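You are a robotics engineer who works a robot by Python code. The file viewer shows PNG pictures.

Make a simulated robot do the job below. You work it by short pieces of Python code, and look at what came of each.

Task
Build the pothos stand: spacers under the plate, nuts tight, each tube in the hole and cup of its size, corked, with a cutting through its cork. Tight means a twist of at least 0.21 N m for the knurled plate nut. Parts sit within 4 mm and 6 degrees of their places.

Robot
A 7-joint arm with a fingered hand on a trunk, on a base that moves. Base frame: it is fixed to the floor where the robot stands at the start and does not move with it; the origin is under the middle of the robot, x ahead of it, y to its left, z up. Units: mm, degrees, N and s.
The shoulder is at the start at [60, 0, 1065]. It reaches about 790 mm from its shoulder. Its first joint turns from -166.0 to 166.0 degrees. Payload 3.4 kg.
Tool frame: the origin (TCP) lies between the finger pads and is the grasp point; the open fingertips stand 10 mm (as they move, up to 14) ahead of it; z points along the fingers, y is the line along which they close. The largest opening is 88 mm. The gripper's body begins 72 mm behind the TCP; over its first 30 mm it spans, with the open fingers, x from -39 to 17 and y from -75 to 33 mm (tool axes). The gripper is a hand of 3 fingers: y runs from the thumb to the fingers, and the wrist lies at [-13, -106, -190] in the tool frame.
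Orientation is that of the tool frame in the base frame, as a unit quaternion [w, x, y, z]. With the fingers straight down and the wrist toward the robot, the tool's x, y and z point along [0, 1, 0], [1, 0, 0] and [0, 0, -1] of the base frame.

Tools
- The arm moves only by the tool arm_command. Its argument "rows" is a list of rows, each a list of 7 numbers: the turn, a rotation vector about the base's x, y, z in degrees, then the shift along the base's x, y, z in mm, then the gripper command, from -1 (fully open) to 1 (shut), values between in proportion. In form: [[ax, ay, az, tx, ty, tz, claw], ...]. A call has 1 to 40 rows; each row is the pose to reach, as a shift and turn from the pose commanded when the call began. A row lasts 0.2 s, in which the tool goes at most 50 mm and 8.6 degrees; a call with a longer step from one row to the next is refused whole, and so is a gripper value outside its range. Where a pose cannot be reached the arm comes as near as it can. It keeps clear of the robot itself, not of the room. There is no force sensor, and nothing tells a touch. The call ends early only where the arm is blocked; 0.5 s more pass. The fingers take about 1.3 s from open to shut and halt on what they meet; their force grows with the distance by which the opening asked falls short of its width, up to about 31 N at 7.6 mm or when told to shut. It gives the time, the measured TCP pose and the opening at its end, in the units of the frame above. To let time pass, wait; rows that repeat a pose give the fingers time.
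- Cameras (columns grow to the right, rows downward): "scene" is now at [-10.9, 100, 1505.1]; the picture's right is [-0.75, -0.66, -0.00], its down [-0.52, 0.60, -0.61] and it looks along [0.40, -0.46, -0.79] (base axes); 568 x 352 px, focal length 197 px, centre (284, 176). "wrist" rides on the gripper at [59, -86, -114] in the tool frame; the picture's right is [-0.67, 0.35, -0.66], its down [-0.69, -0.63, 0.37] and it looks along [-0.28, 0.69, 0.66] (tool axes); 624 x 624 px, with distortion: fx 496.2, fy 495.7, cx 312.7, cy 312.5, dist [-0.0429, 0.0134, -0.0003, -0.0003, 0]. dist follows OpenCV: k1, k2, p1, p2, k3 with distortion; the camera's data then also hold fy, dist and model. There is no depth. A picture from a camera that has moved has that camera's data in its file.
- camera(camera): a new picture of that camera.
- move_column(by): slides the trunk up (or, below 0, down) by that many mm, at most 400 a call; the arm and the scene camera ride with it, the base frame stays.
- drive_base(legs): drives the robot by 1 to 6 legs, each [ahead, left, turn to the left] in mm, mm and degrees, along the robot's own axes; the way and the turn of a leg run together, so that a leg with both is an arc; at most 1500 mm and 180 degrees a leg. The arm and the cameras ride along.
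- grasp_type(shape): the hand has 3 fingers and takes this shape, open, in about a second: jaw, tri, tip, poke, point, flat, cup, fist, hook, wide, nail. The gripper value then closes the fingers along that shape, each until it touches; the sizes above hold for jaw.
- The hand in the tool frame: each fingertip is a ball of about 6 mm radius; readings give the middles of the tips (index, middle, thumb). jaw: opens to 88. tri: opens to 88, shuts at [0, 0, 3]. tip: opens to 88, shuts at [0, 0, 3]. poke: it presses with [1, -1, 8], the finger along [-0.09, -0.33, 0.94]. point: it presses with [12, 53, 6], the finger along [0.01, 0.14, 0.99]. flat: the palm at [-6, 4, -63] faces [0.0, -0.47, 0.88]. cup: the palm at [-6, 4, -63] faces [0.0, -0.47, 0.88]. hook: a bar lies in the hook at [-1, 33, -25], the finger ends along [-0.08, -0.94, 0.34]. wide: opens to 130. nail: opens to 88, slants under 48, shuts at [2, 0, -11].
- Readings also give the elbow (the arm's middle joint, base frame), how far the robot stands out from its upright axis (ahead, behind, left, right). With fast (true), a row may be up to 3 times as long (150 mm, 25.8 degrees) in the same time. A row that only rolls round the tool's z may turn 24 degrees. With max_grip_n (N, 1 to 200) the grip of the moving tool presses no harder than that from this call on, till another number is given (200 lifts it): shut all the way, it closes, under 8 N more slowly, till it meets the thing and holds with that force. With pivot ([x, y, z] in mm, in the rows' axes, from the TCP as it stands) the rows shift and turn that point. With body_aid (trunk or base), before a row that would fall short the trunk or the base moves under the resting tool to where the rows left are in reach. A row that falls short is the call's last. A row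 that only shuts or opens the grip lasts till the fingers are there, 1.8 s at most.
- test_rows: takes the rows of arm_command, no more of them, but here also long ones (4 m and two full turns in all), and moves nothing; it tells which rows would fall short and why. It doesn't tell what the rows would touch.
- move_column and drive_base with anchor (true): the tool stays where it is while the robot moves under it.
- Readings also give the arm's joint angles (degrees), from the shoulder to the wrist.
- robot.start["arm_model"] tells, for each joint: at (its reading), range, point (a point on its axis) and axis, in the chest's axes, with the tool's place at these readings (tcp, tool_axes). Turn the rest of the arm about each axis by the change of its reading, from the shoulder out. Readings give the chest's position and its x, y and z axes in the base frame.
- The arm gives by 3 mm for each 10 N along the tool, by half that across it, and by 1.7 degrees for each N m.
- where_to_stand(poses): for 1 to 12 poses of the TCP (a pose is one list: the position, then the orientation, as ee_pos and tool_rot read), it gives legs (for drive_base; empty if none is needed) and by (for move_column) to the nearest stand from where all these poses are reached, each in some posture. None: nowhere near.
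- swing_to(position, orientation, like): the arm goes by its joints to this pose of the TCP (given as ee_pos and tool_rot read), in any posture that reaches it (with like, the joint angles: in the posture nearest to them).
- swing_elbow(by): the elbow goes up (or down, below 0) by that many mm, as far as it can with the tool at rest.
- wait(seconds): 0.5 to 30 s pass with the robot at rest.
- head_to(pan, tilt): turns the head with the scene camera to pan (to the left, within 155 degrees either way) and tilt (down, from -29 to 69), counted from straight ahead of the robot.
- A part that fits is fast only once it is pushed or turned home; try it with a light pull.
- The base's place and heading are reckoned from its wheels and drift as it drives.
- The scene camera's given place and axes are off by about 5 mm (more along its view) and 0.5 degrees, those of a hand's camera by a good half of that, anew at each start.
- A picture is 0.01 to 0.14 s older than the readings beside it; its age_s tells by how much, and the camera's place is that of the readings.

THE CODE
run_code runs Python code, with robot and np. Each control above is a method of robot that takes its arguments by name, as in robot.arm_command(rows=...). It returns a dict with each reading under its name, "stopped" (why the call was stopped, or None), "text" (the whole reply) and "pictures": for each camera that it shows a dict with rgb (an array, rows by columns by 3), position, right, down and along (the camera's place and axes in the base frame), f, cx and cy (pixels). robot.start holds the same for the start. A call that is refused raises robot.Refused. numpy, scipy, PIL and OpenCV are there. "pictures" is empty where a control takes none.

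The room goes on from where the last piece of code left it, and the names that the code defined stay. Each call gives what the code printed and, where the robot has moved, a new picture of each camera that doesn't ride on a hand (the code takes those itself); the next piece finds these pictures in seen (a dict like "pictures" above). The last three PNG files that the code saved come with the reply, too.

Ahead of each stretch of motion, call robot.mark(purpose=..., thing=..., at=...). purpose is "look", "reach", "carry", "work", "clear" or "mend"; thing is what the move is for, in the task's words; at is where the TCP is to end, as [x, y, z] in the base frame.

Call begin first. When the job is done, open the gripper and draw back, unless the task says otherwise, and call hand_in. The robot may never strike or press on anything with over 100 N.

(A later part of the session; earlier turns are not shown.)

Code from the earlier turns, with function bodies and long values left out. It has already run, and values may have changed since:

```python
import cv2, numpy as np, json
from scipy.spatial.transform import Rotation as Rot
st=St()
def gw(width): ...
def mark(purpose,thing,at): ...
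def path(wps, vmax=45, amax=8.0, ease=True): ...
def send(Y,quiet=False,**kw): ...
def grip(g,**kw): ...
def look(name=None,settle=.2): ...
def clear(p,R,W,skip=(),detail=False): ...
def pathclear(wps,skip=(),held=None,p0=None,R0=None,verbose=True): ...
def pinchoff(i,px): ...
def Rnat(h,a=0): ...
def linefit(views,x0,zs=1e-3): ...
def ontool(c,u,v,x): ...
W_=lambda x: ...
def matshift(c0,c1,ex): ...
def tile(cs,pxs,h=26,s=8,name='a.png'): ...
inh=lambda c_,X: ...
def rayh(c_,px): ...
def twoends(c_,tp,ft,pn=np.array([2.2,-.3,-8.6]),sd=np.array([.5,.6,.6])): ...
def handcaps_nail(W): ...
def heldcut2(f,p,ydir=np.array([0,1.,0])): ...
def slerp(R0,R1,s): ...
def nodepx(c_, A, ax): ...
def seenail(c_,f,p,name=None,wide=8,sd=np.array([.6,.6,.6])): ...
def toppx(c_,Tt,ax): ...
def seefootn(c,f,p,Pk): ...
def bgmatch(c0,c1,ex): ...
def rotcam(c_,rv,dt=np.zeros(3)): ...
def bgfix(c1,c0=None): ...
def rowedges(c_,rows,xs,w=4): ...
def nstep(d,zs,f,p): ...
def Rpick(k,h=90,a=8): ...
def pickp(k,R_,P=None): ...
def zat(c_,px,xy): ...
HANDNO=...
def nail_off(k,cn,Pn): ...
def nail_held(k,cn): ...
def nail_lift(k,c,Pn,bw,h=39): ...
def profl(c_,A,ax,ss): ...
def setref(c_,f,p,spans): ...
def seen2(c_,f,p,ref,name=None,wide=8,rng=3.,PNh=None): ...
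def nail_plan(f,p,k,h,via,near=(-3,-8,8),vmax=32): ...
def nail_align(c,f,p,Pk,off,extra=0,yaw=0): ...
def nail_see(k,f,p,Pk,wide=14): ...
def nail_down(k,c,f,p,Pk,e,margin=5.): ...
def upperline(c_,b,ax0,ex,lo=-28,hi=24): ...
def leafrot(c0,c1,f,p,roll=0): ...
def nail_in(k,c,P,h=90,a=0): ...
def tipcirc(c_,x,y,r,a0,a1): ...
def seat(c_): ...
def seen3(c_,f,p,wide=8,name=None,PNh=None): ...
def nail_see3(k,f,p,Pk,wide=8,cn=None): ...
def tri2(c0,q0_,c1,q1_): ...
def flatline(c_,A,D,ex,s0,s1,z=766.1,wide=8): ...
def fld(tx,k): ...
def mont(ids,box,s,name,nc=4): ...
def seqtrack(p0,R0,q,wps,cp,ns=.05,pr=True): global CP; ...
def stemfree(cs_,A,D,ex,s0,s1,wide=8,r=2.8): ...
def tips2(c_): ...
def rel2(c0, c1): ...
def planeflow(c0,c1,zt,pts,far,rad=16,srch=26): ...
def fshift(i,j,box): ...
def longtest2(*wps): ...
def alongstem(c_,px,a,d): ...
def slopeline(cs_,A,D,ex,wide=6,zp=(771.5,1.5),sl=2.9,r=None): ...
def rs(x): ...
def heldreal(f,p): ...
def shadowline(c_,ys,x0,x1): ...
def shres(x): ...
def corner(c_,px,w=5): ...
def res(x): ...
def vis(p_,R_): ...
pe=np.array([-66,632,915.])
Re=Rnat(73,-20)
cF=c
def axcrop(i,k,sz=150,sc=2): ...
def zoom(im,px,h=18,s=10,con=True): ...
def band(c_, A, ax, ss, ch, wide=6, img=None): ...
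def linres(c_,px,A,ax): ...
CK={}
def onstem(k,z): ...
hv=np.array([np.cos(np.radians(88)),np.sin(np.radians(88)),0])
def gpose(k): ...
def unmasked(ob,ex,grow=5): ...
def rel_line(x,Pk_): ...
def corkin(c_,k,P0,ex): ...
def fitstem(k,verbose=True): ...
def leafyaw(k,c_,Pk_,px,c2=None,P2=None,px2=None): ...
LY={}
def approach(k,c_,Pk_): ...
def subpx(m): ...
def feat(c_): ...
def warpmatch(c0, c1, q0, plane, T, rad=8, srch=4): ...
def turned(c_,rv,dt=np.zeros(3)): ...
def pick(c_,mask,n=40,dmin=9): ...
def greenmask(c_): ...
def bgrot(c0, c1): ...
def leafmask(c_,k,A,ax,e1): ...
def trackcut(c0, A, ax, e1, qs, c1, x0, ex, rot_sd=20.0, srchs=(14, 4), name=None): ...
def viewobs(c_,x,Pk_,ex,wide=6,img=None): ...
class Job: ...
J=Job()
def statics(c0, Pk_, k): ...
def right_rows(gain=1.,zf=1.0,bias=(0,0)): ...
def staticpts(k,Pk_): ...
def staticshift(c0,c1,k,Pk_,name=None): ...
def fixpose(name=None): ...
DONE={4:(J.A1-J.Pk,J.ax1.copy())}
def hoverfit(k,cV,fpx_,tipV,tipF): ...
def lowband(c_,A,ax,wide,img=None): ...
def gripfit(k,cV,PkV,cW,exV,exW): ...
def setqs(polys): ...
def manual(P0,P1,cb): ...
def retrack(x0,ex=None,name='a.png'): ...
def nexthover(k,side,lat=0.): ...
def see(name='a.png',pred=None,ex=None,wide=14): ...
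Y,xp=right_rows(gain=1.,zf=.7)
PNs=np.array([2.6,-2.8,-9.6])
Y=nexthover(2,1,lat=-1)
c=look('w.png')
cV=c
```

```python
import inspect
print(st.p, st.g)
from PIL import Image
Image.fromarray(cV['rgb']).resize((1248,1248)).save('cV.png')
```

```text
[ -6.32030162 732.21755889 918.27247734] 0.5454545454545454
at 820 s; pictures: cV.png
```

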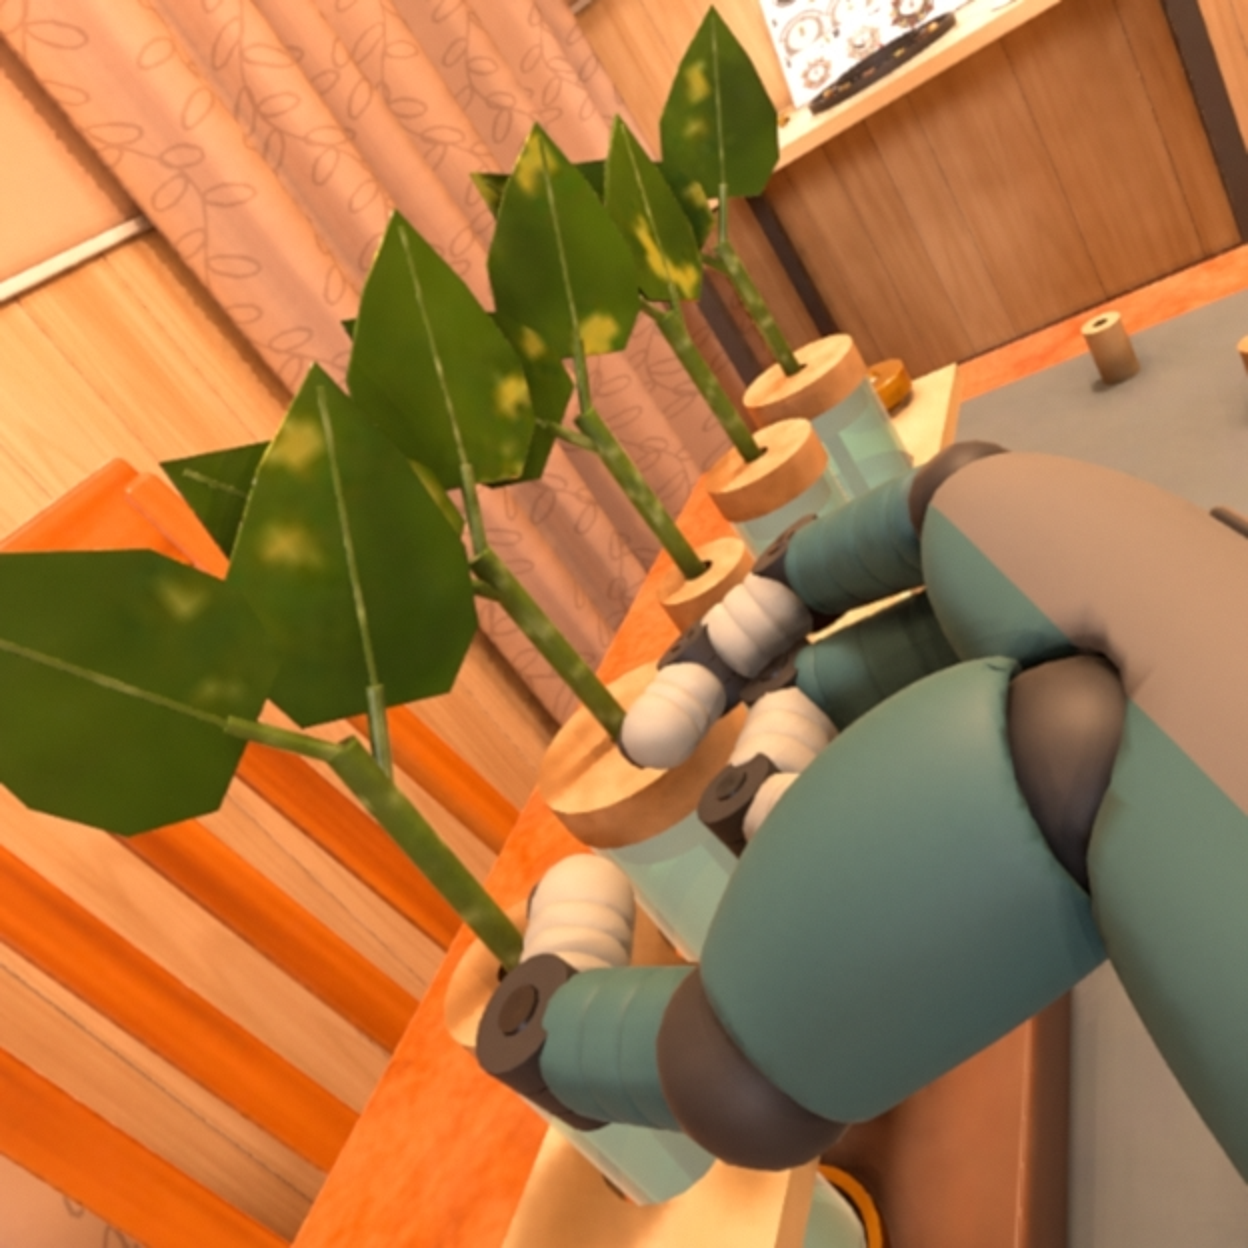

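```python
PkV=hoverfit(2,cV,None,(158,181),(5,204))
print(PkV, CK[2], LY[2])
Y=approach(2,cV,PkV); print(Y.round(2))
Image.fromarray(cF['rgb']).resize((1248,1248)).save('cF.png')
```

```text
P [ -9.42 764.48 896.21] yaw -0.0 tilt [-0. -0.] sd [0.4 0.7 0.5 0.4 0.3 0.6] [(0, 14, 0.07)]
2 foot [-4.   1.1] in hole [ 0.7 -0.5] tilt [ 2.68 -0.9 ] sd [0.74 0.84] max res 0.7 [43, 20]
foot px [392.5 632.4]
leaf point L 197.5 radius 32.3 yaw -32.5 gap 0.0
[ -9.42412057 764.48397065 896.21376206] [ -9.78792126 766.1071966  896.24891556] [ 0.84236207 -0.53677979 -0.04789157]
d [ 1.1 38.9 -2.2] (9.6, 'k2', 'mmid')
[[ 0.    0.    0.    0.21 11.66 -1.52  0.55]
 [ 0.    0.    0.    0.69 27.98 -2.18  0.55]
 [ 0.    0.    0.    0.98 36.14 -2.18  0.55]
 [ 0.    0.    0.    1.07 38.86 -2.18  0.55]]
at 820 s; pictures: a.png, cF.png
```

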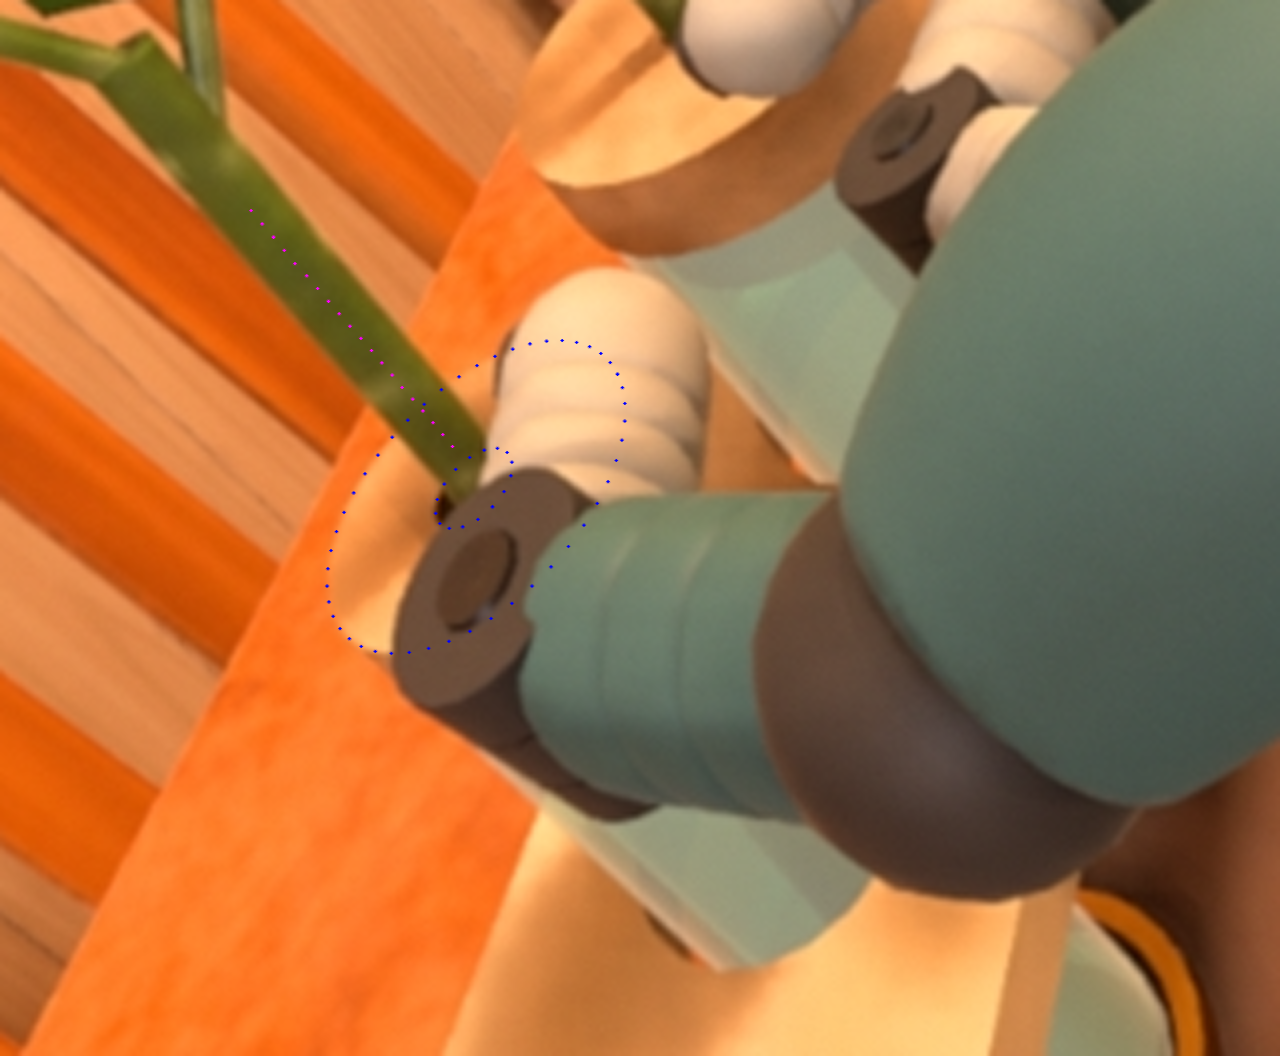

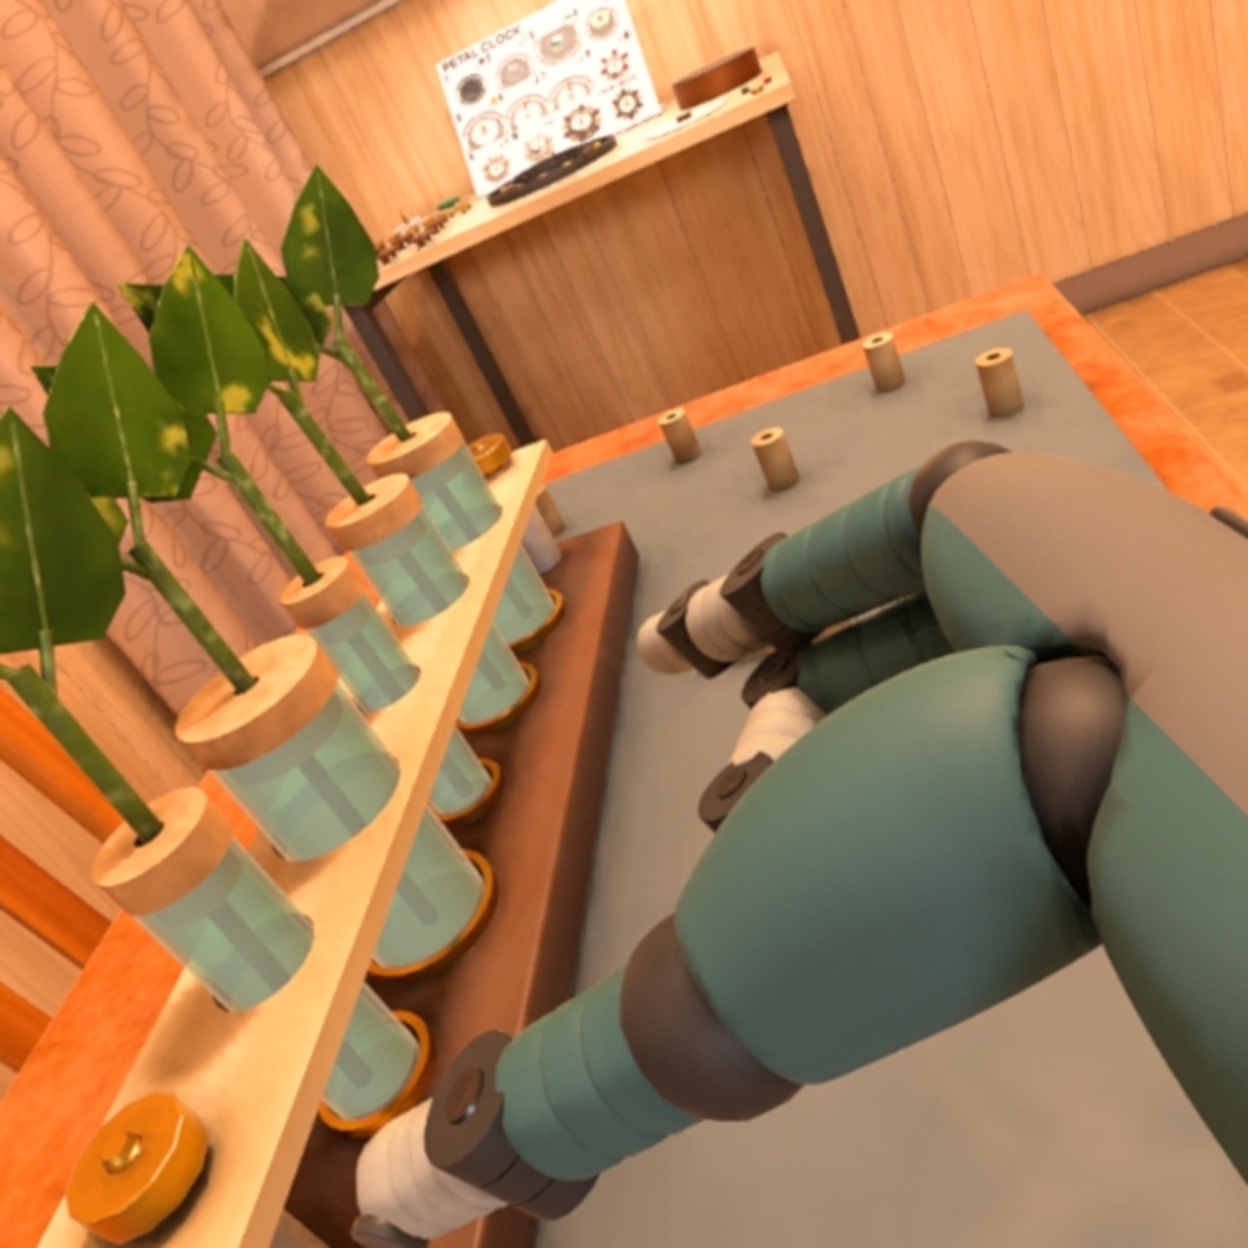

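```python
send(Y); cW=look(None)
exV=[[(175,105),(290,105),(290,270),(238,280),(205,230),(175,195)],[(80,230),(133,220),(115,280)]]
gripfit(2,cV,PkV,cW,exV,[])
Image.fromarray(cW['rgb']).resize((1248,1248)).save('cW.png')
```

```text
t 821.1 p [ -4.8 772.3 915.5] dp [ 0.4  1.3 -0.6] dR [ 0.17  0.16 -0.19] w 19.2 q [-30.  54. -33. 114.  50. -52.  89.] stop None
bg [-0.01 -0.05 -0.16] 34 0.37 | turn [-1.03  0.45  0.08] shift [0.  0.2 0.2] sd [0.27 0.26 0.21] n 25 17 res 0.21 0.24 TILT [3.13 0.13]
2 foot [-4.1  0.7] in hole [ 0.8 -0.2] tilt [ 2.84 -0.5 ] sd [0.71 0.77] max res 0.9 [43, 20, 19]
stem in hand [ 2.68 -2.06 -8.92] pinch over cork [ 2.  -0.4 23.4] 40
at 821 s; pictures: scene, a.png, cW.png
```

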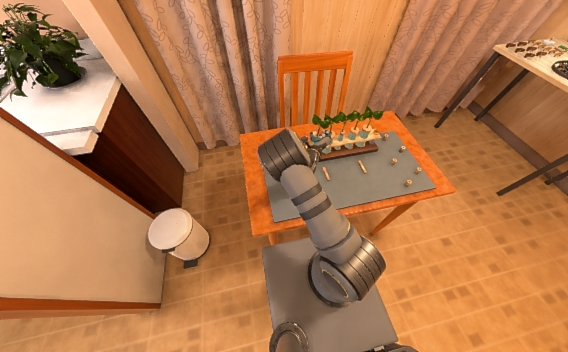

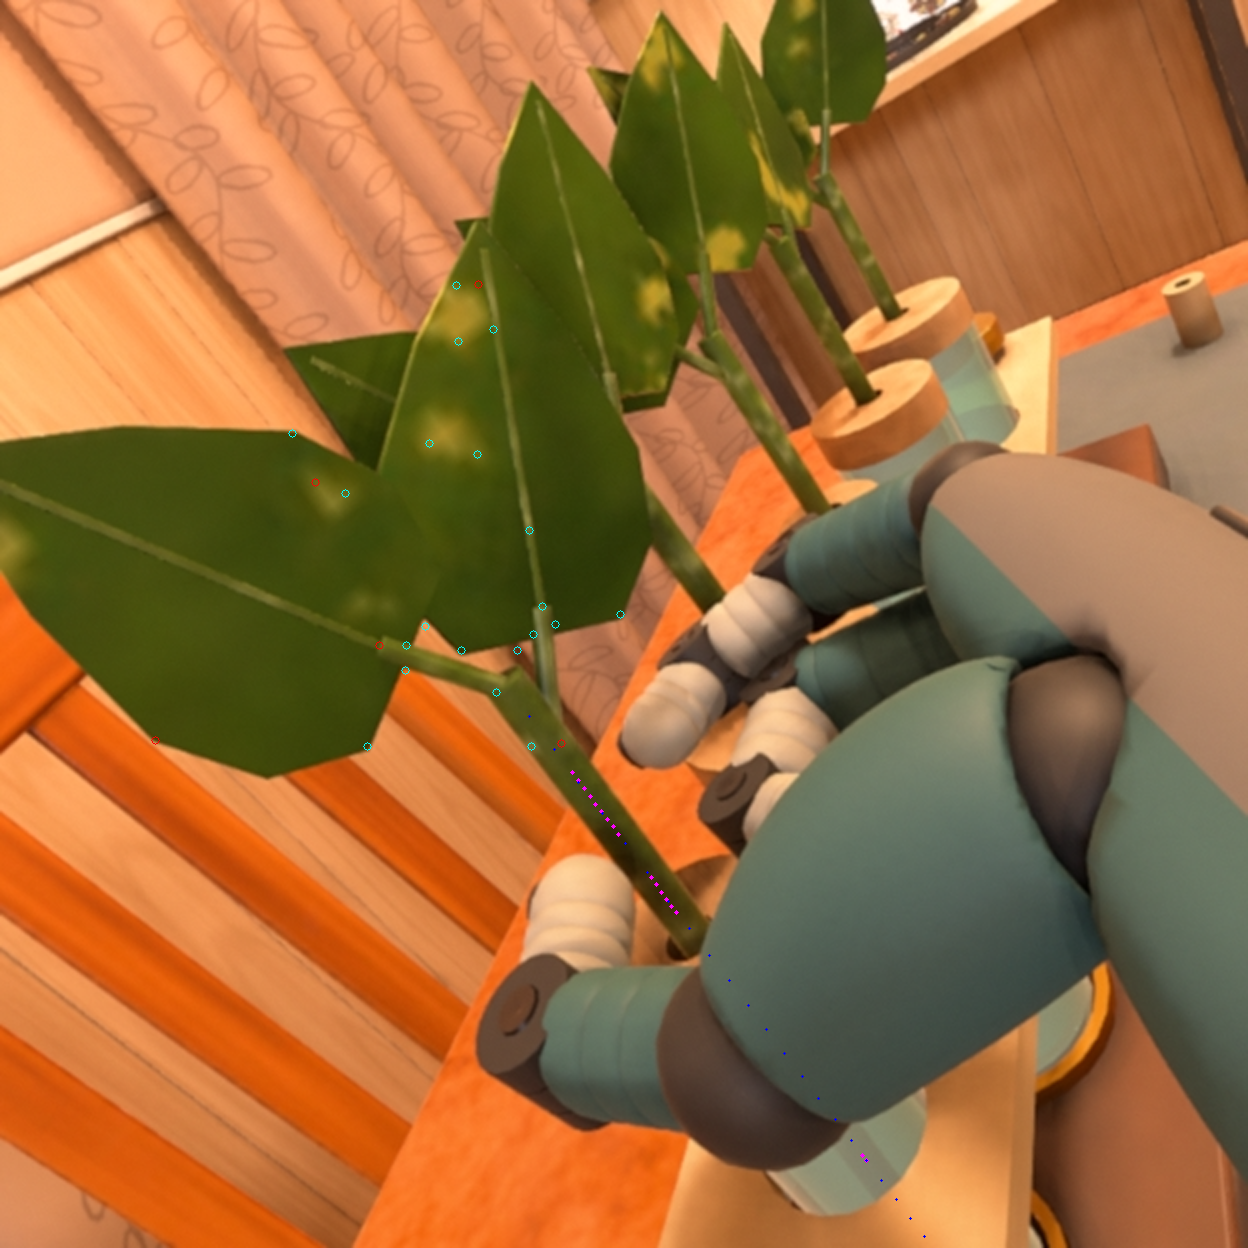

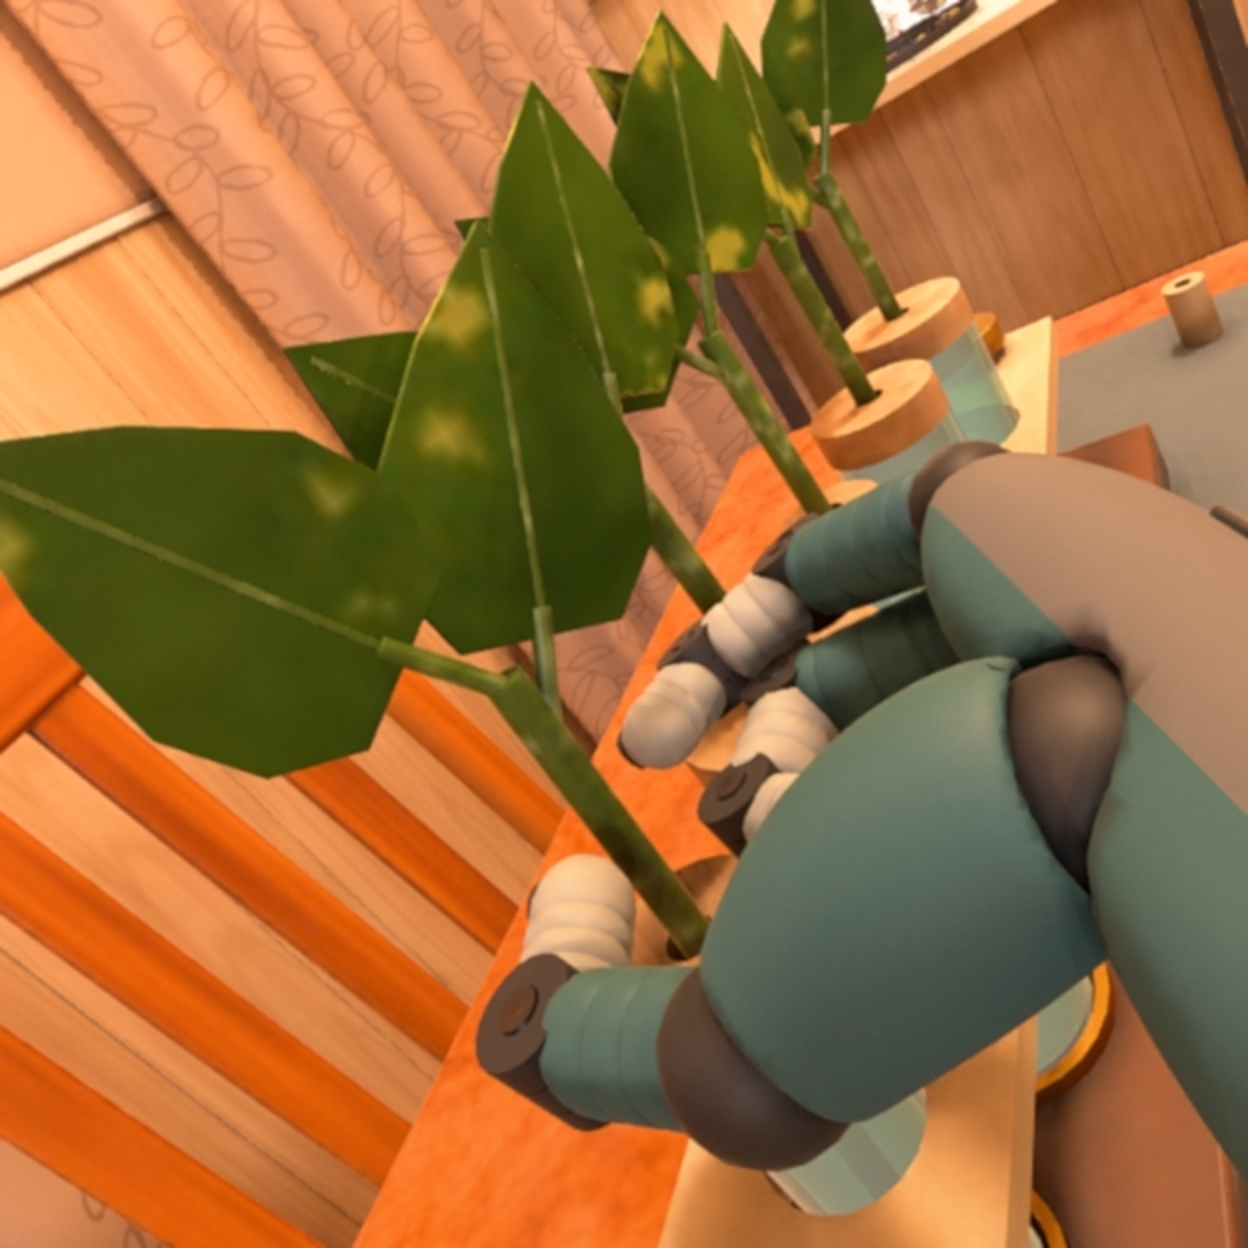

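```python
setqs([[(245,105),(265,38),(350,130),(350,200),(312,208),(290,160)],[(140,172),(208,163),(190,235)],[(226,108),(245,108),(235,120)],[(325,240),(365,300),(352,310),(325,280)]])
grip(1.)
see(pred=np.array([0,-3.,0,0,0,0]),wide=26); fixpose()
```

```text
45
t 822.5 p [ -4.8 772.3 915.6] dp [ 0.4  1.3 -0.5] dR [ 0.33  0.19 -0.19] w 2.1 q [-30.  54. -33. 114.  50. -52.  89.] stop None
bg [-0.01 -0.04 -0.14] 46 0.05 | turn [ 0.44 -3.56  0.41] shift [ 0.2 -0.1  0.1] sd [0.18 0.17 0.31] n 36 2 res 0.11 0.21 TILT [-0.71 -0.94]
hand really [-0.1  0.   0.1] n 37 res 0.01 sd [0.16 0.17 0.32]
=> in hand [ 2.7 -3.3 -9.3] pinch over cork [ 0.7 -0.7 23.6] in hole [ 1.  -0.3] FOOT [2.2 1.3 0.1]
at 823 s; pictures: scene, a.png
```

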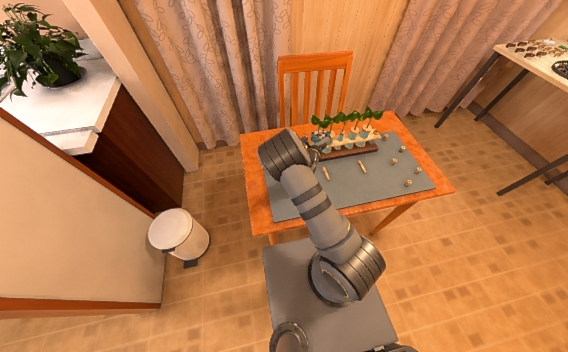

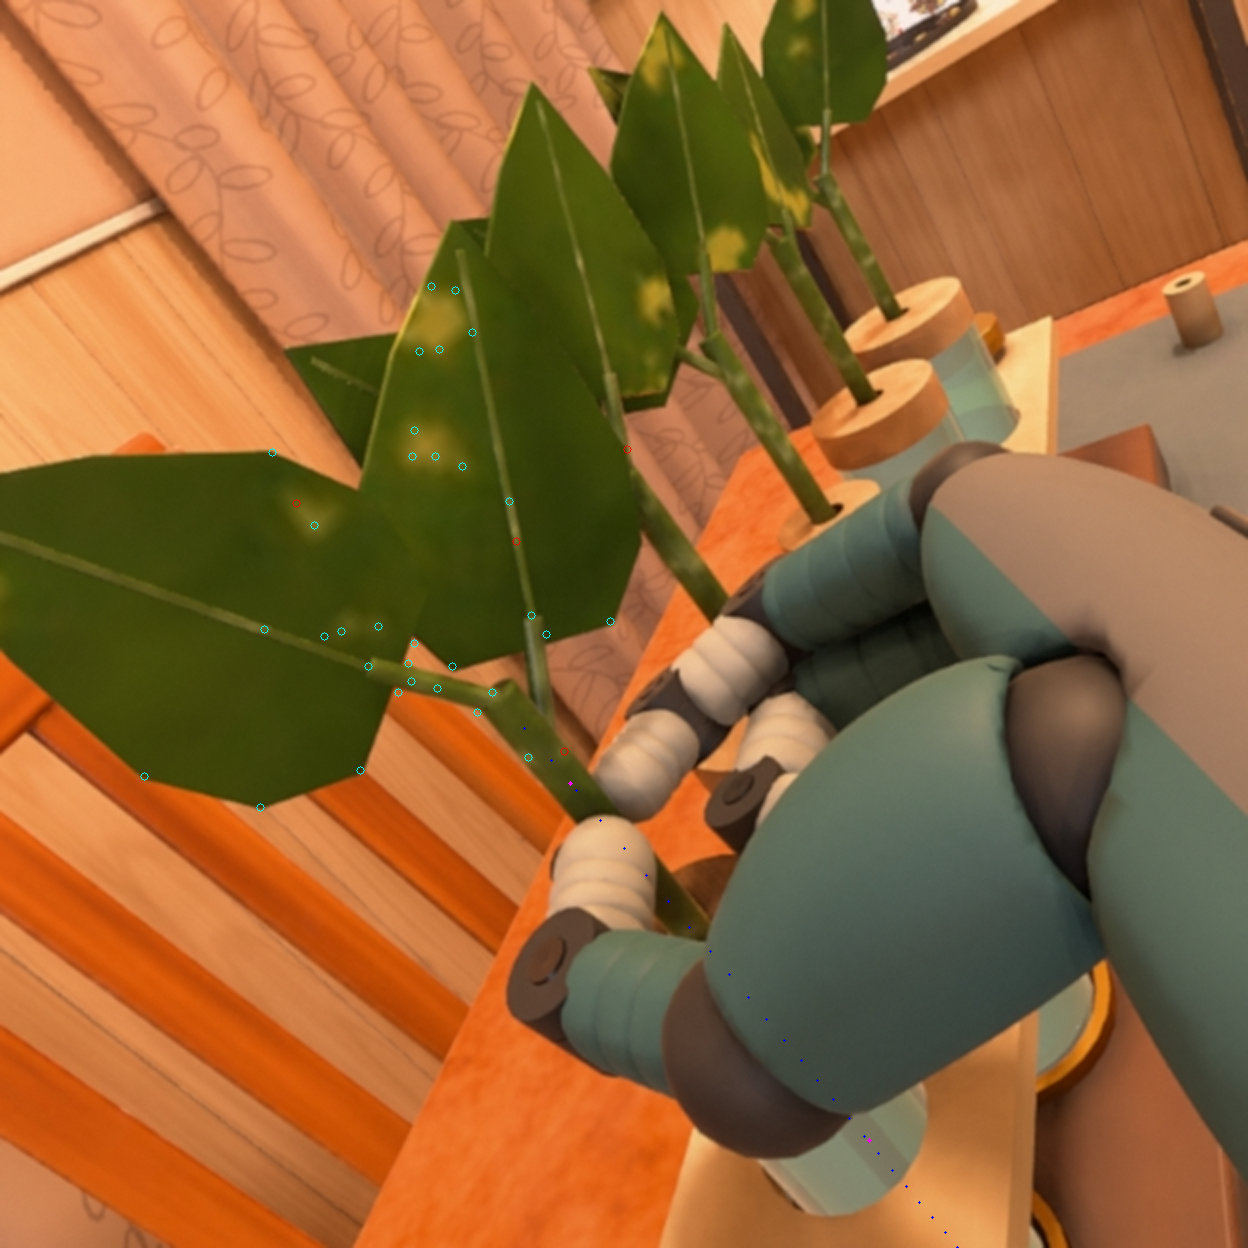

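```python
Y,xp=right_rows(gain=1.,zf=.7); print(Y.round(2))
send(Y); see(pred=xp); fixpose()
```

```text
rv [-0.9  0.7  0. ] d [-0.7  0.7  0.5] (10.1, 'k2', 'mmid') (10.1, 'k2', 'mmid')
[[-0.56  0.43  0.   -0.44  0.39  0.28  1.  ]
 [-0.94  0.71  0.   -0.74  0.65  0.47  1.  ]]
t 823.4 p [ -4.6 773.4 915.9] dp [ 1.3  1.7 -0.7] dR [ 0.09  0.01 -0.18] w 1.1 q [-30.  53. -33. 115.  49. -50.  89.] stop None
bg [-0.26 -0.21 -0.18] 41 0.24 | turn [-0.77 -4.08  1.05] shift [0.4 0.4 0.4] sd [0.16 0.15 0.3 ] n 35 1 res 0.09 0.14 TILT [-1.24  0.28]
hand really [-0.4 -0.7  0.4] n 22 res 0.12 sd [0.24 0.25 0.51]
=> in hand [ 2.7 -3.  -8.9] pinch over cork [ 0.4 -0.4 24.4] in hole [ 0.9 -0.5] FOOT [ 3.1 -1.   0.7]
at 823 s; pictures: scene, a.png
```

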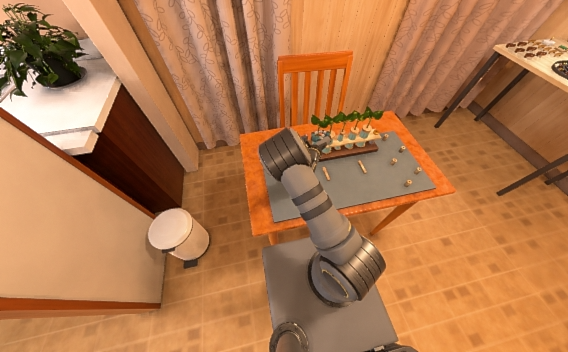

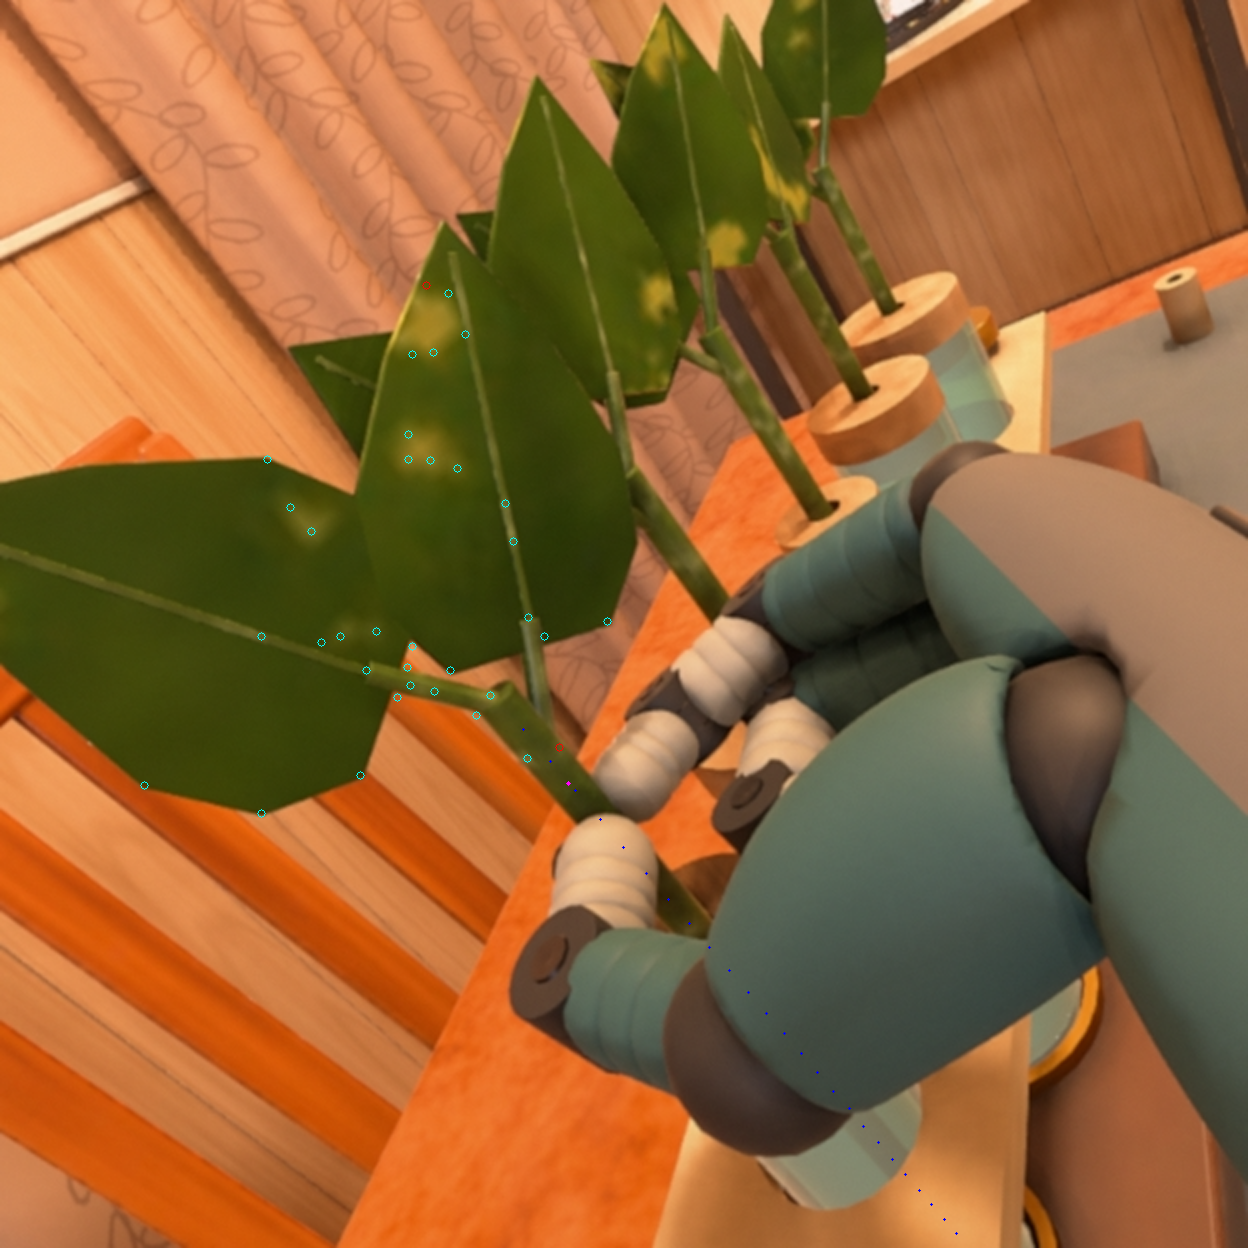

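```python
Y,xp=right_rows(gain=1.15,zf=.7); print(Y.round(2))
send(Y); see(pred=xp); fixpose()
```

```text
rv [0.3 1.4 0. ] d [-0.4  0.4 -0.1] (9.6, 'k2', 'mmid') (9.6, 'k2', 'mmid')
[[ 0.19  0.85  0.   -0.25  0.24 -0.03  1.  ]
 [ 0.32  1.42  0.   -0.41  0.4  -0.05  1.  ]]
t 824.5 p [ -7.1 772.4 916.4] dp [-0.7  0.2 -0.1] dR [ 0.02 -0.13 -0.22] w 1.1 q [-29.  52. -33. 115.  49. -50.  89.] stop None
bg [-0.39 -0.3  -0.22] 37 0.29 | turn [-2.11 -4.53  1.35] shift [-0.8 -0.7  0.5] sd [0.25 0.19 0.36] n 36 1 res 0.17 0.18 TILT [-1.7   1.62]
hand really [0.1 0.3 0.6] n 13 res 0.17 sd [0.48 0.36 0.89]
=> in hand [ 2.7 -3.2 -9.1] pinch over cork [-0.6  0.1 24.6] in hole [ 0.2 -0.6] FOOT [ 3.1 -3.4  1.1]
at 824 s; pictures: scene, a.png
```

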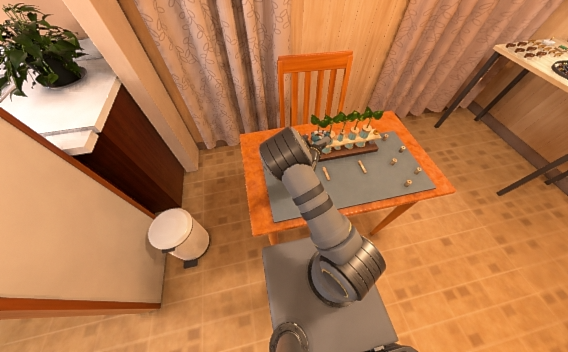

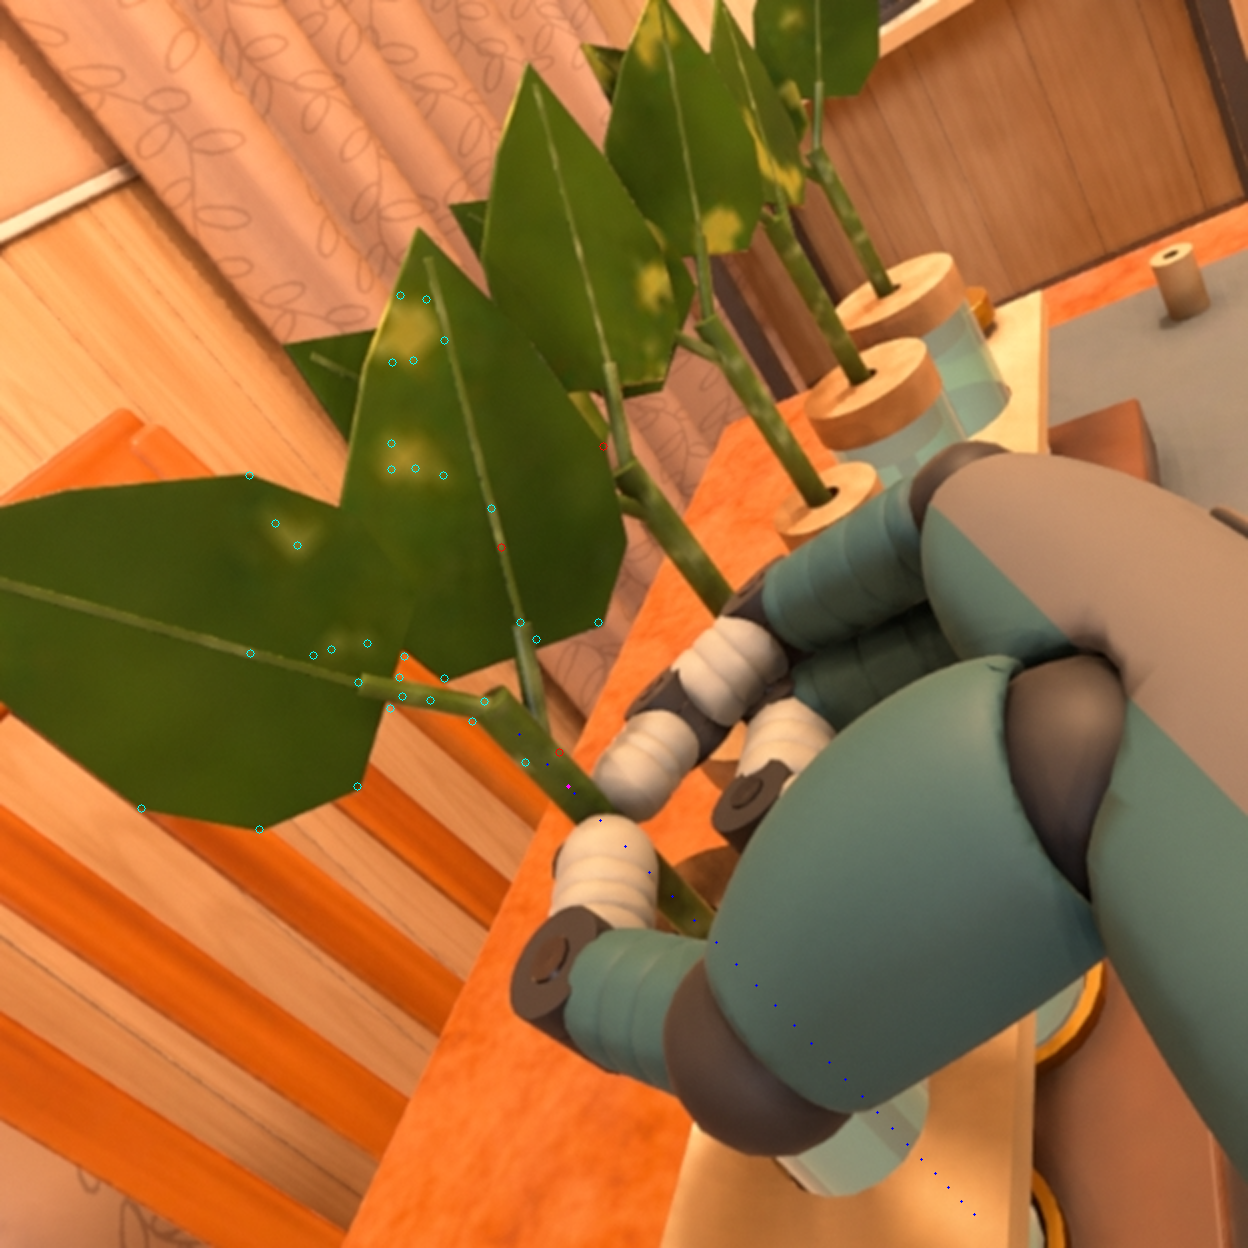

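```python
def shiftpinch(dG,rv):
    cb=J.c1; G=J.A1+J.ax1*((cb['t']+cb['Rt']@PNs-J.A1)@J.ax1); Rf=Rot.from_rotvec(np.radians(rv)).as_matrix()
    d=G+dG+Rf@(cb['t']-G)-cb['t']; print('d',d.round(2),clear(st.p+d,Rf@st.R,3,['pl%d'%J.k],True))
    return np.array([[*(np.array(rv)*w),*(d*w),1.] for w in (.6,1)])
Y=shiftpinch(np.array([1.15,-.8,-.1]),[.6,.5,0])
xp=J.x+np.array([1.4,1.5,0,.3,0,0])
send(Y); see(pred=xp,wide=20); fixpose()
```

```text
d [ 1.11 -0.75 -0.04] (9.4, 'k5', 'mprox')
t 825.2 p [ -6.1 772.2 916.1] dp [-0.8  0.8 -0.4] dR [ 0.05 -0.02 -0.27] w 1.1 q [-29.  52. -32. 115.  48. -50.  91.] stop None
bg [-0.11 -0.09 -0.14] 34 0.2 | turn [-0.33 -3.28  1.33] shift [-0.2 -0.8  0.9] sd [0.21 0.18 0.31] n 37 1 res 0.14 0.19 TILT [-0.43 -0.14]
hand really [ 0.3 -0.2  0.1] n 17 res 0.2 sd [0.27 0.26 0.53]
=> in hand [ 2.7 -3.1 -9.1] pinch over cork [ 0.8 -1.3 24.5] in hole [ 1.  -1.2] FOOT [ 1.7 -1.   0.9]
at 825 s; pictures: scene, a.png
```

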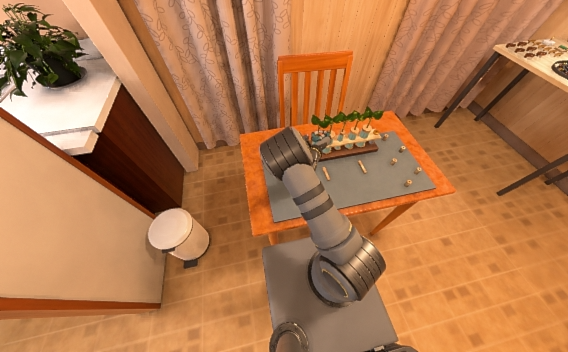

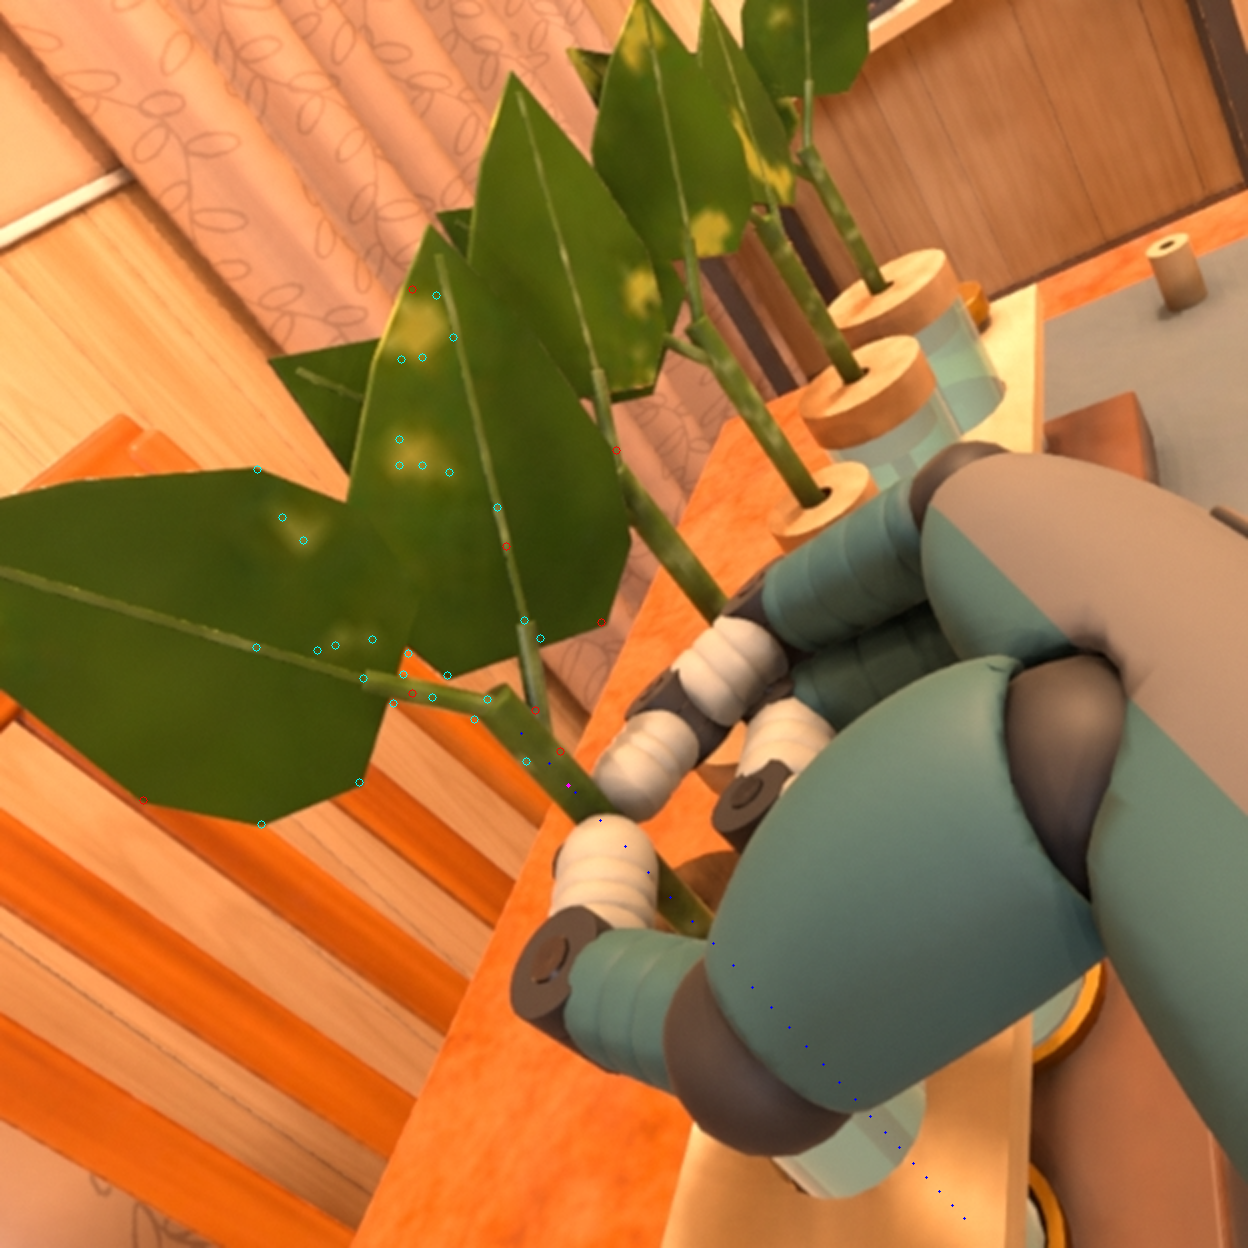

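```python
mark('clear','leftmost cutting',st.p)
grip(gw(20)); see(pred=J.x,ex=HANDNO,wide=22); fixpose()
```

```text
t 826.4 p [ -6.3 772.1 916.1] dp [-1.   0.7 -0.4] dR [-0.15  0.2  -0.21] w 21.0 q [-29.  52. -32. 115.  48. -50.  91.] stop None
bg [-0.16 -0.04 -0.15] 35 0.18 | turn [-0.83 -4.42 -1.6 ] shift [-1.5  1.5  0.3] sd [0.22 0.2  0.34] n 39 9 res 0.18 0.09 TILT [-1.58  0.32]
hand really [ 0.3 -0.1 -0.1] n 17 res 0.11 sd [0.25 0.23 0.48]
=> in hand [ 3.  -4.8 -6.6] pinch over cork [-1.   1.3 24.2] in hole [-0.3  1.2] FOOT [2.5 0.6 0.1]
at 826 s; pictures: scene, a.png
```

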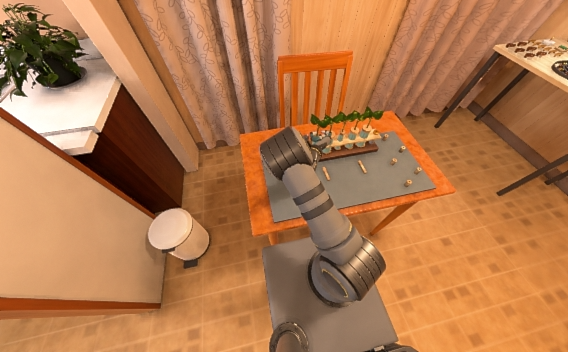

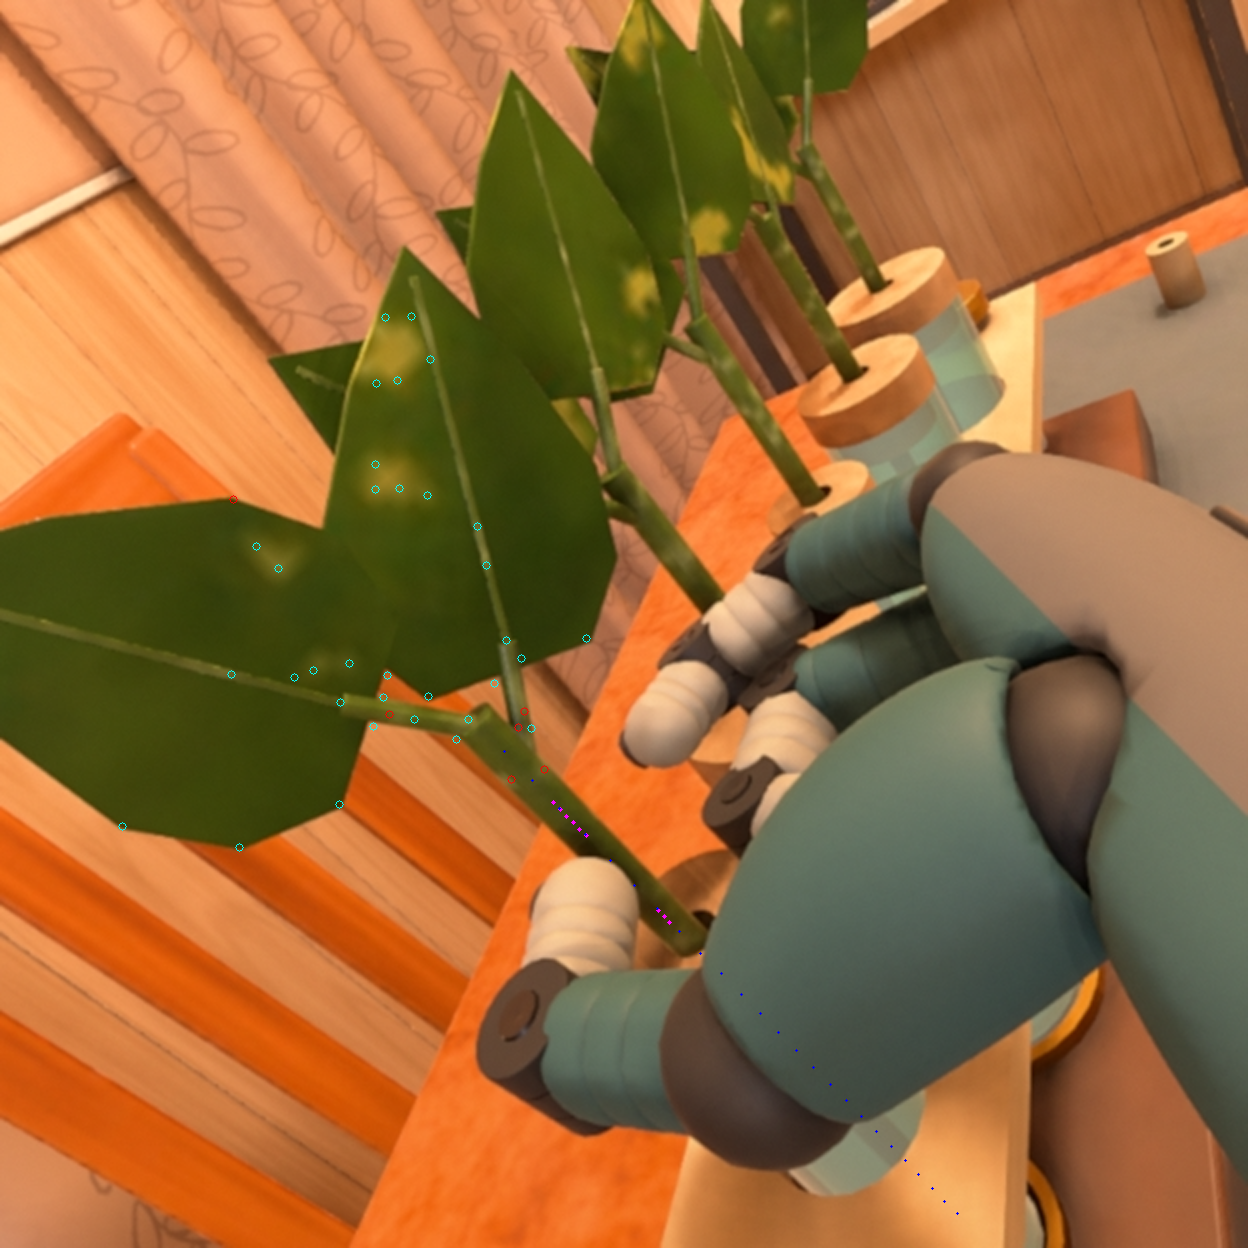

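```python
print(pe,Re.round(2))
mark('clear','pothos stand',pe)
wps=[(st.p-hv*28,st.R,st.g),(st.p-hv*65,slerp(st.R,Re,.15),gw(30)),(pe,Re,-1.)]
Y=path(wps,vmax=26,amax=7); print(np.round(Y,1))
try: print(pathclear(wps))
except Exception as e: print('E',e)
```

```text
[-66. 632. 915.] [[ 0.1   0.96  0.27]
 [ 0.33 -0.29  0.9 ]
 [ 0.94  0.   -0.34]]
[[ 0.000e+00  0.000e+00  0.000e+00 -4.000e-01 -1.200e+01  0.000e+00
   5.000e-01]
 [-1.000e-01 -0.000e+00 -2.000e-01 -1.200e+00 -3.600e+01  0.000e+00
   5.000e-01]
 [-1.200e+00 -1.000e-01 -1.800e+00 -2.000e+00 -6.000e+01  0.000e+00
   4.000e-01]
 [-2.800e+00 -3.000e-01 -4.100e+00 -6.600e+00 -8.340e+01 -1.000e-01
   1.000e-01]
 [-4.800e+00 -5.000e-01 -7.000e+00 -1.880e+01 -1.039e+02 -4.000e-01
  -2.000e-01]
 [-7.100e+00 -7.000e-01 -1.020e+01 -3.550e+01 -1.211e+02 -8.000e-01
  -5.000e-01]
 [-9.500e+00 -9.000e-01 -1.370e+01 -5.460e+01 -1.355e+02 -1.300e+00
  -9.000e-01]
 [-1.020e+01 -1.000e+00 -1.480e+01 -6.070e+01 -1.394e+02 -1.500e+00
  -1.000e+00]]
hand (4.9, 'pl2', 'ttip', [-6.0, 763.0, 916.0]) | held None
4.9
at 826 s; pictures: none, as the robot has not moved
```

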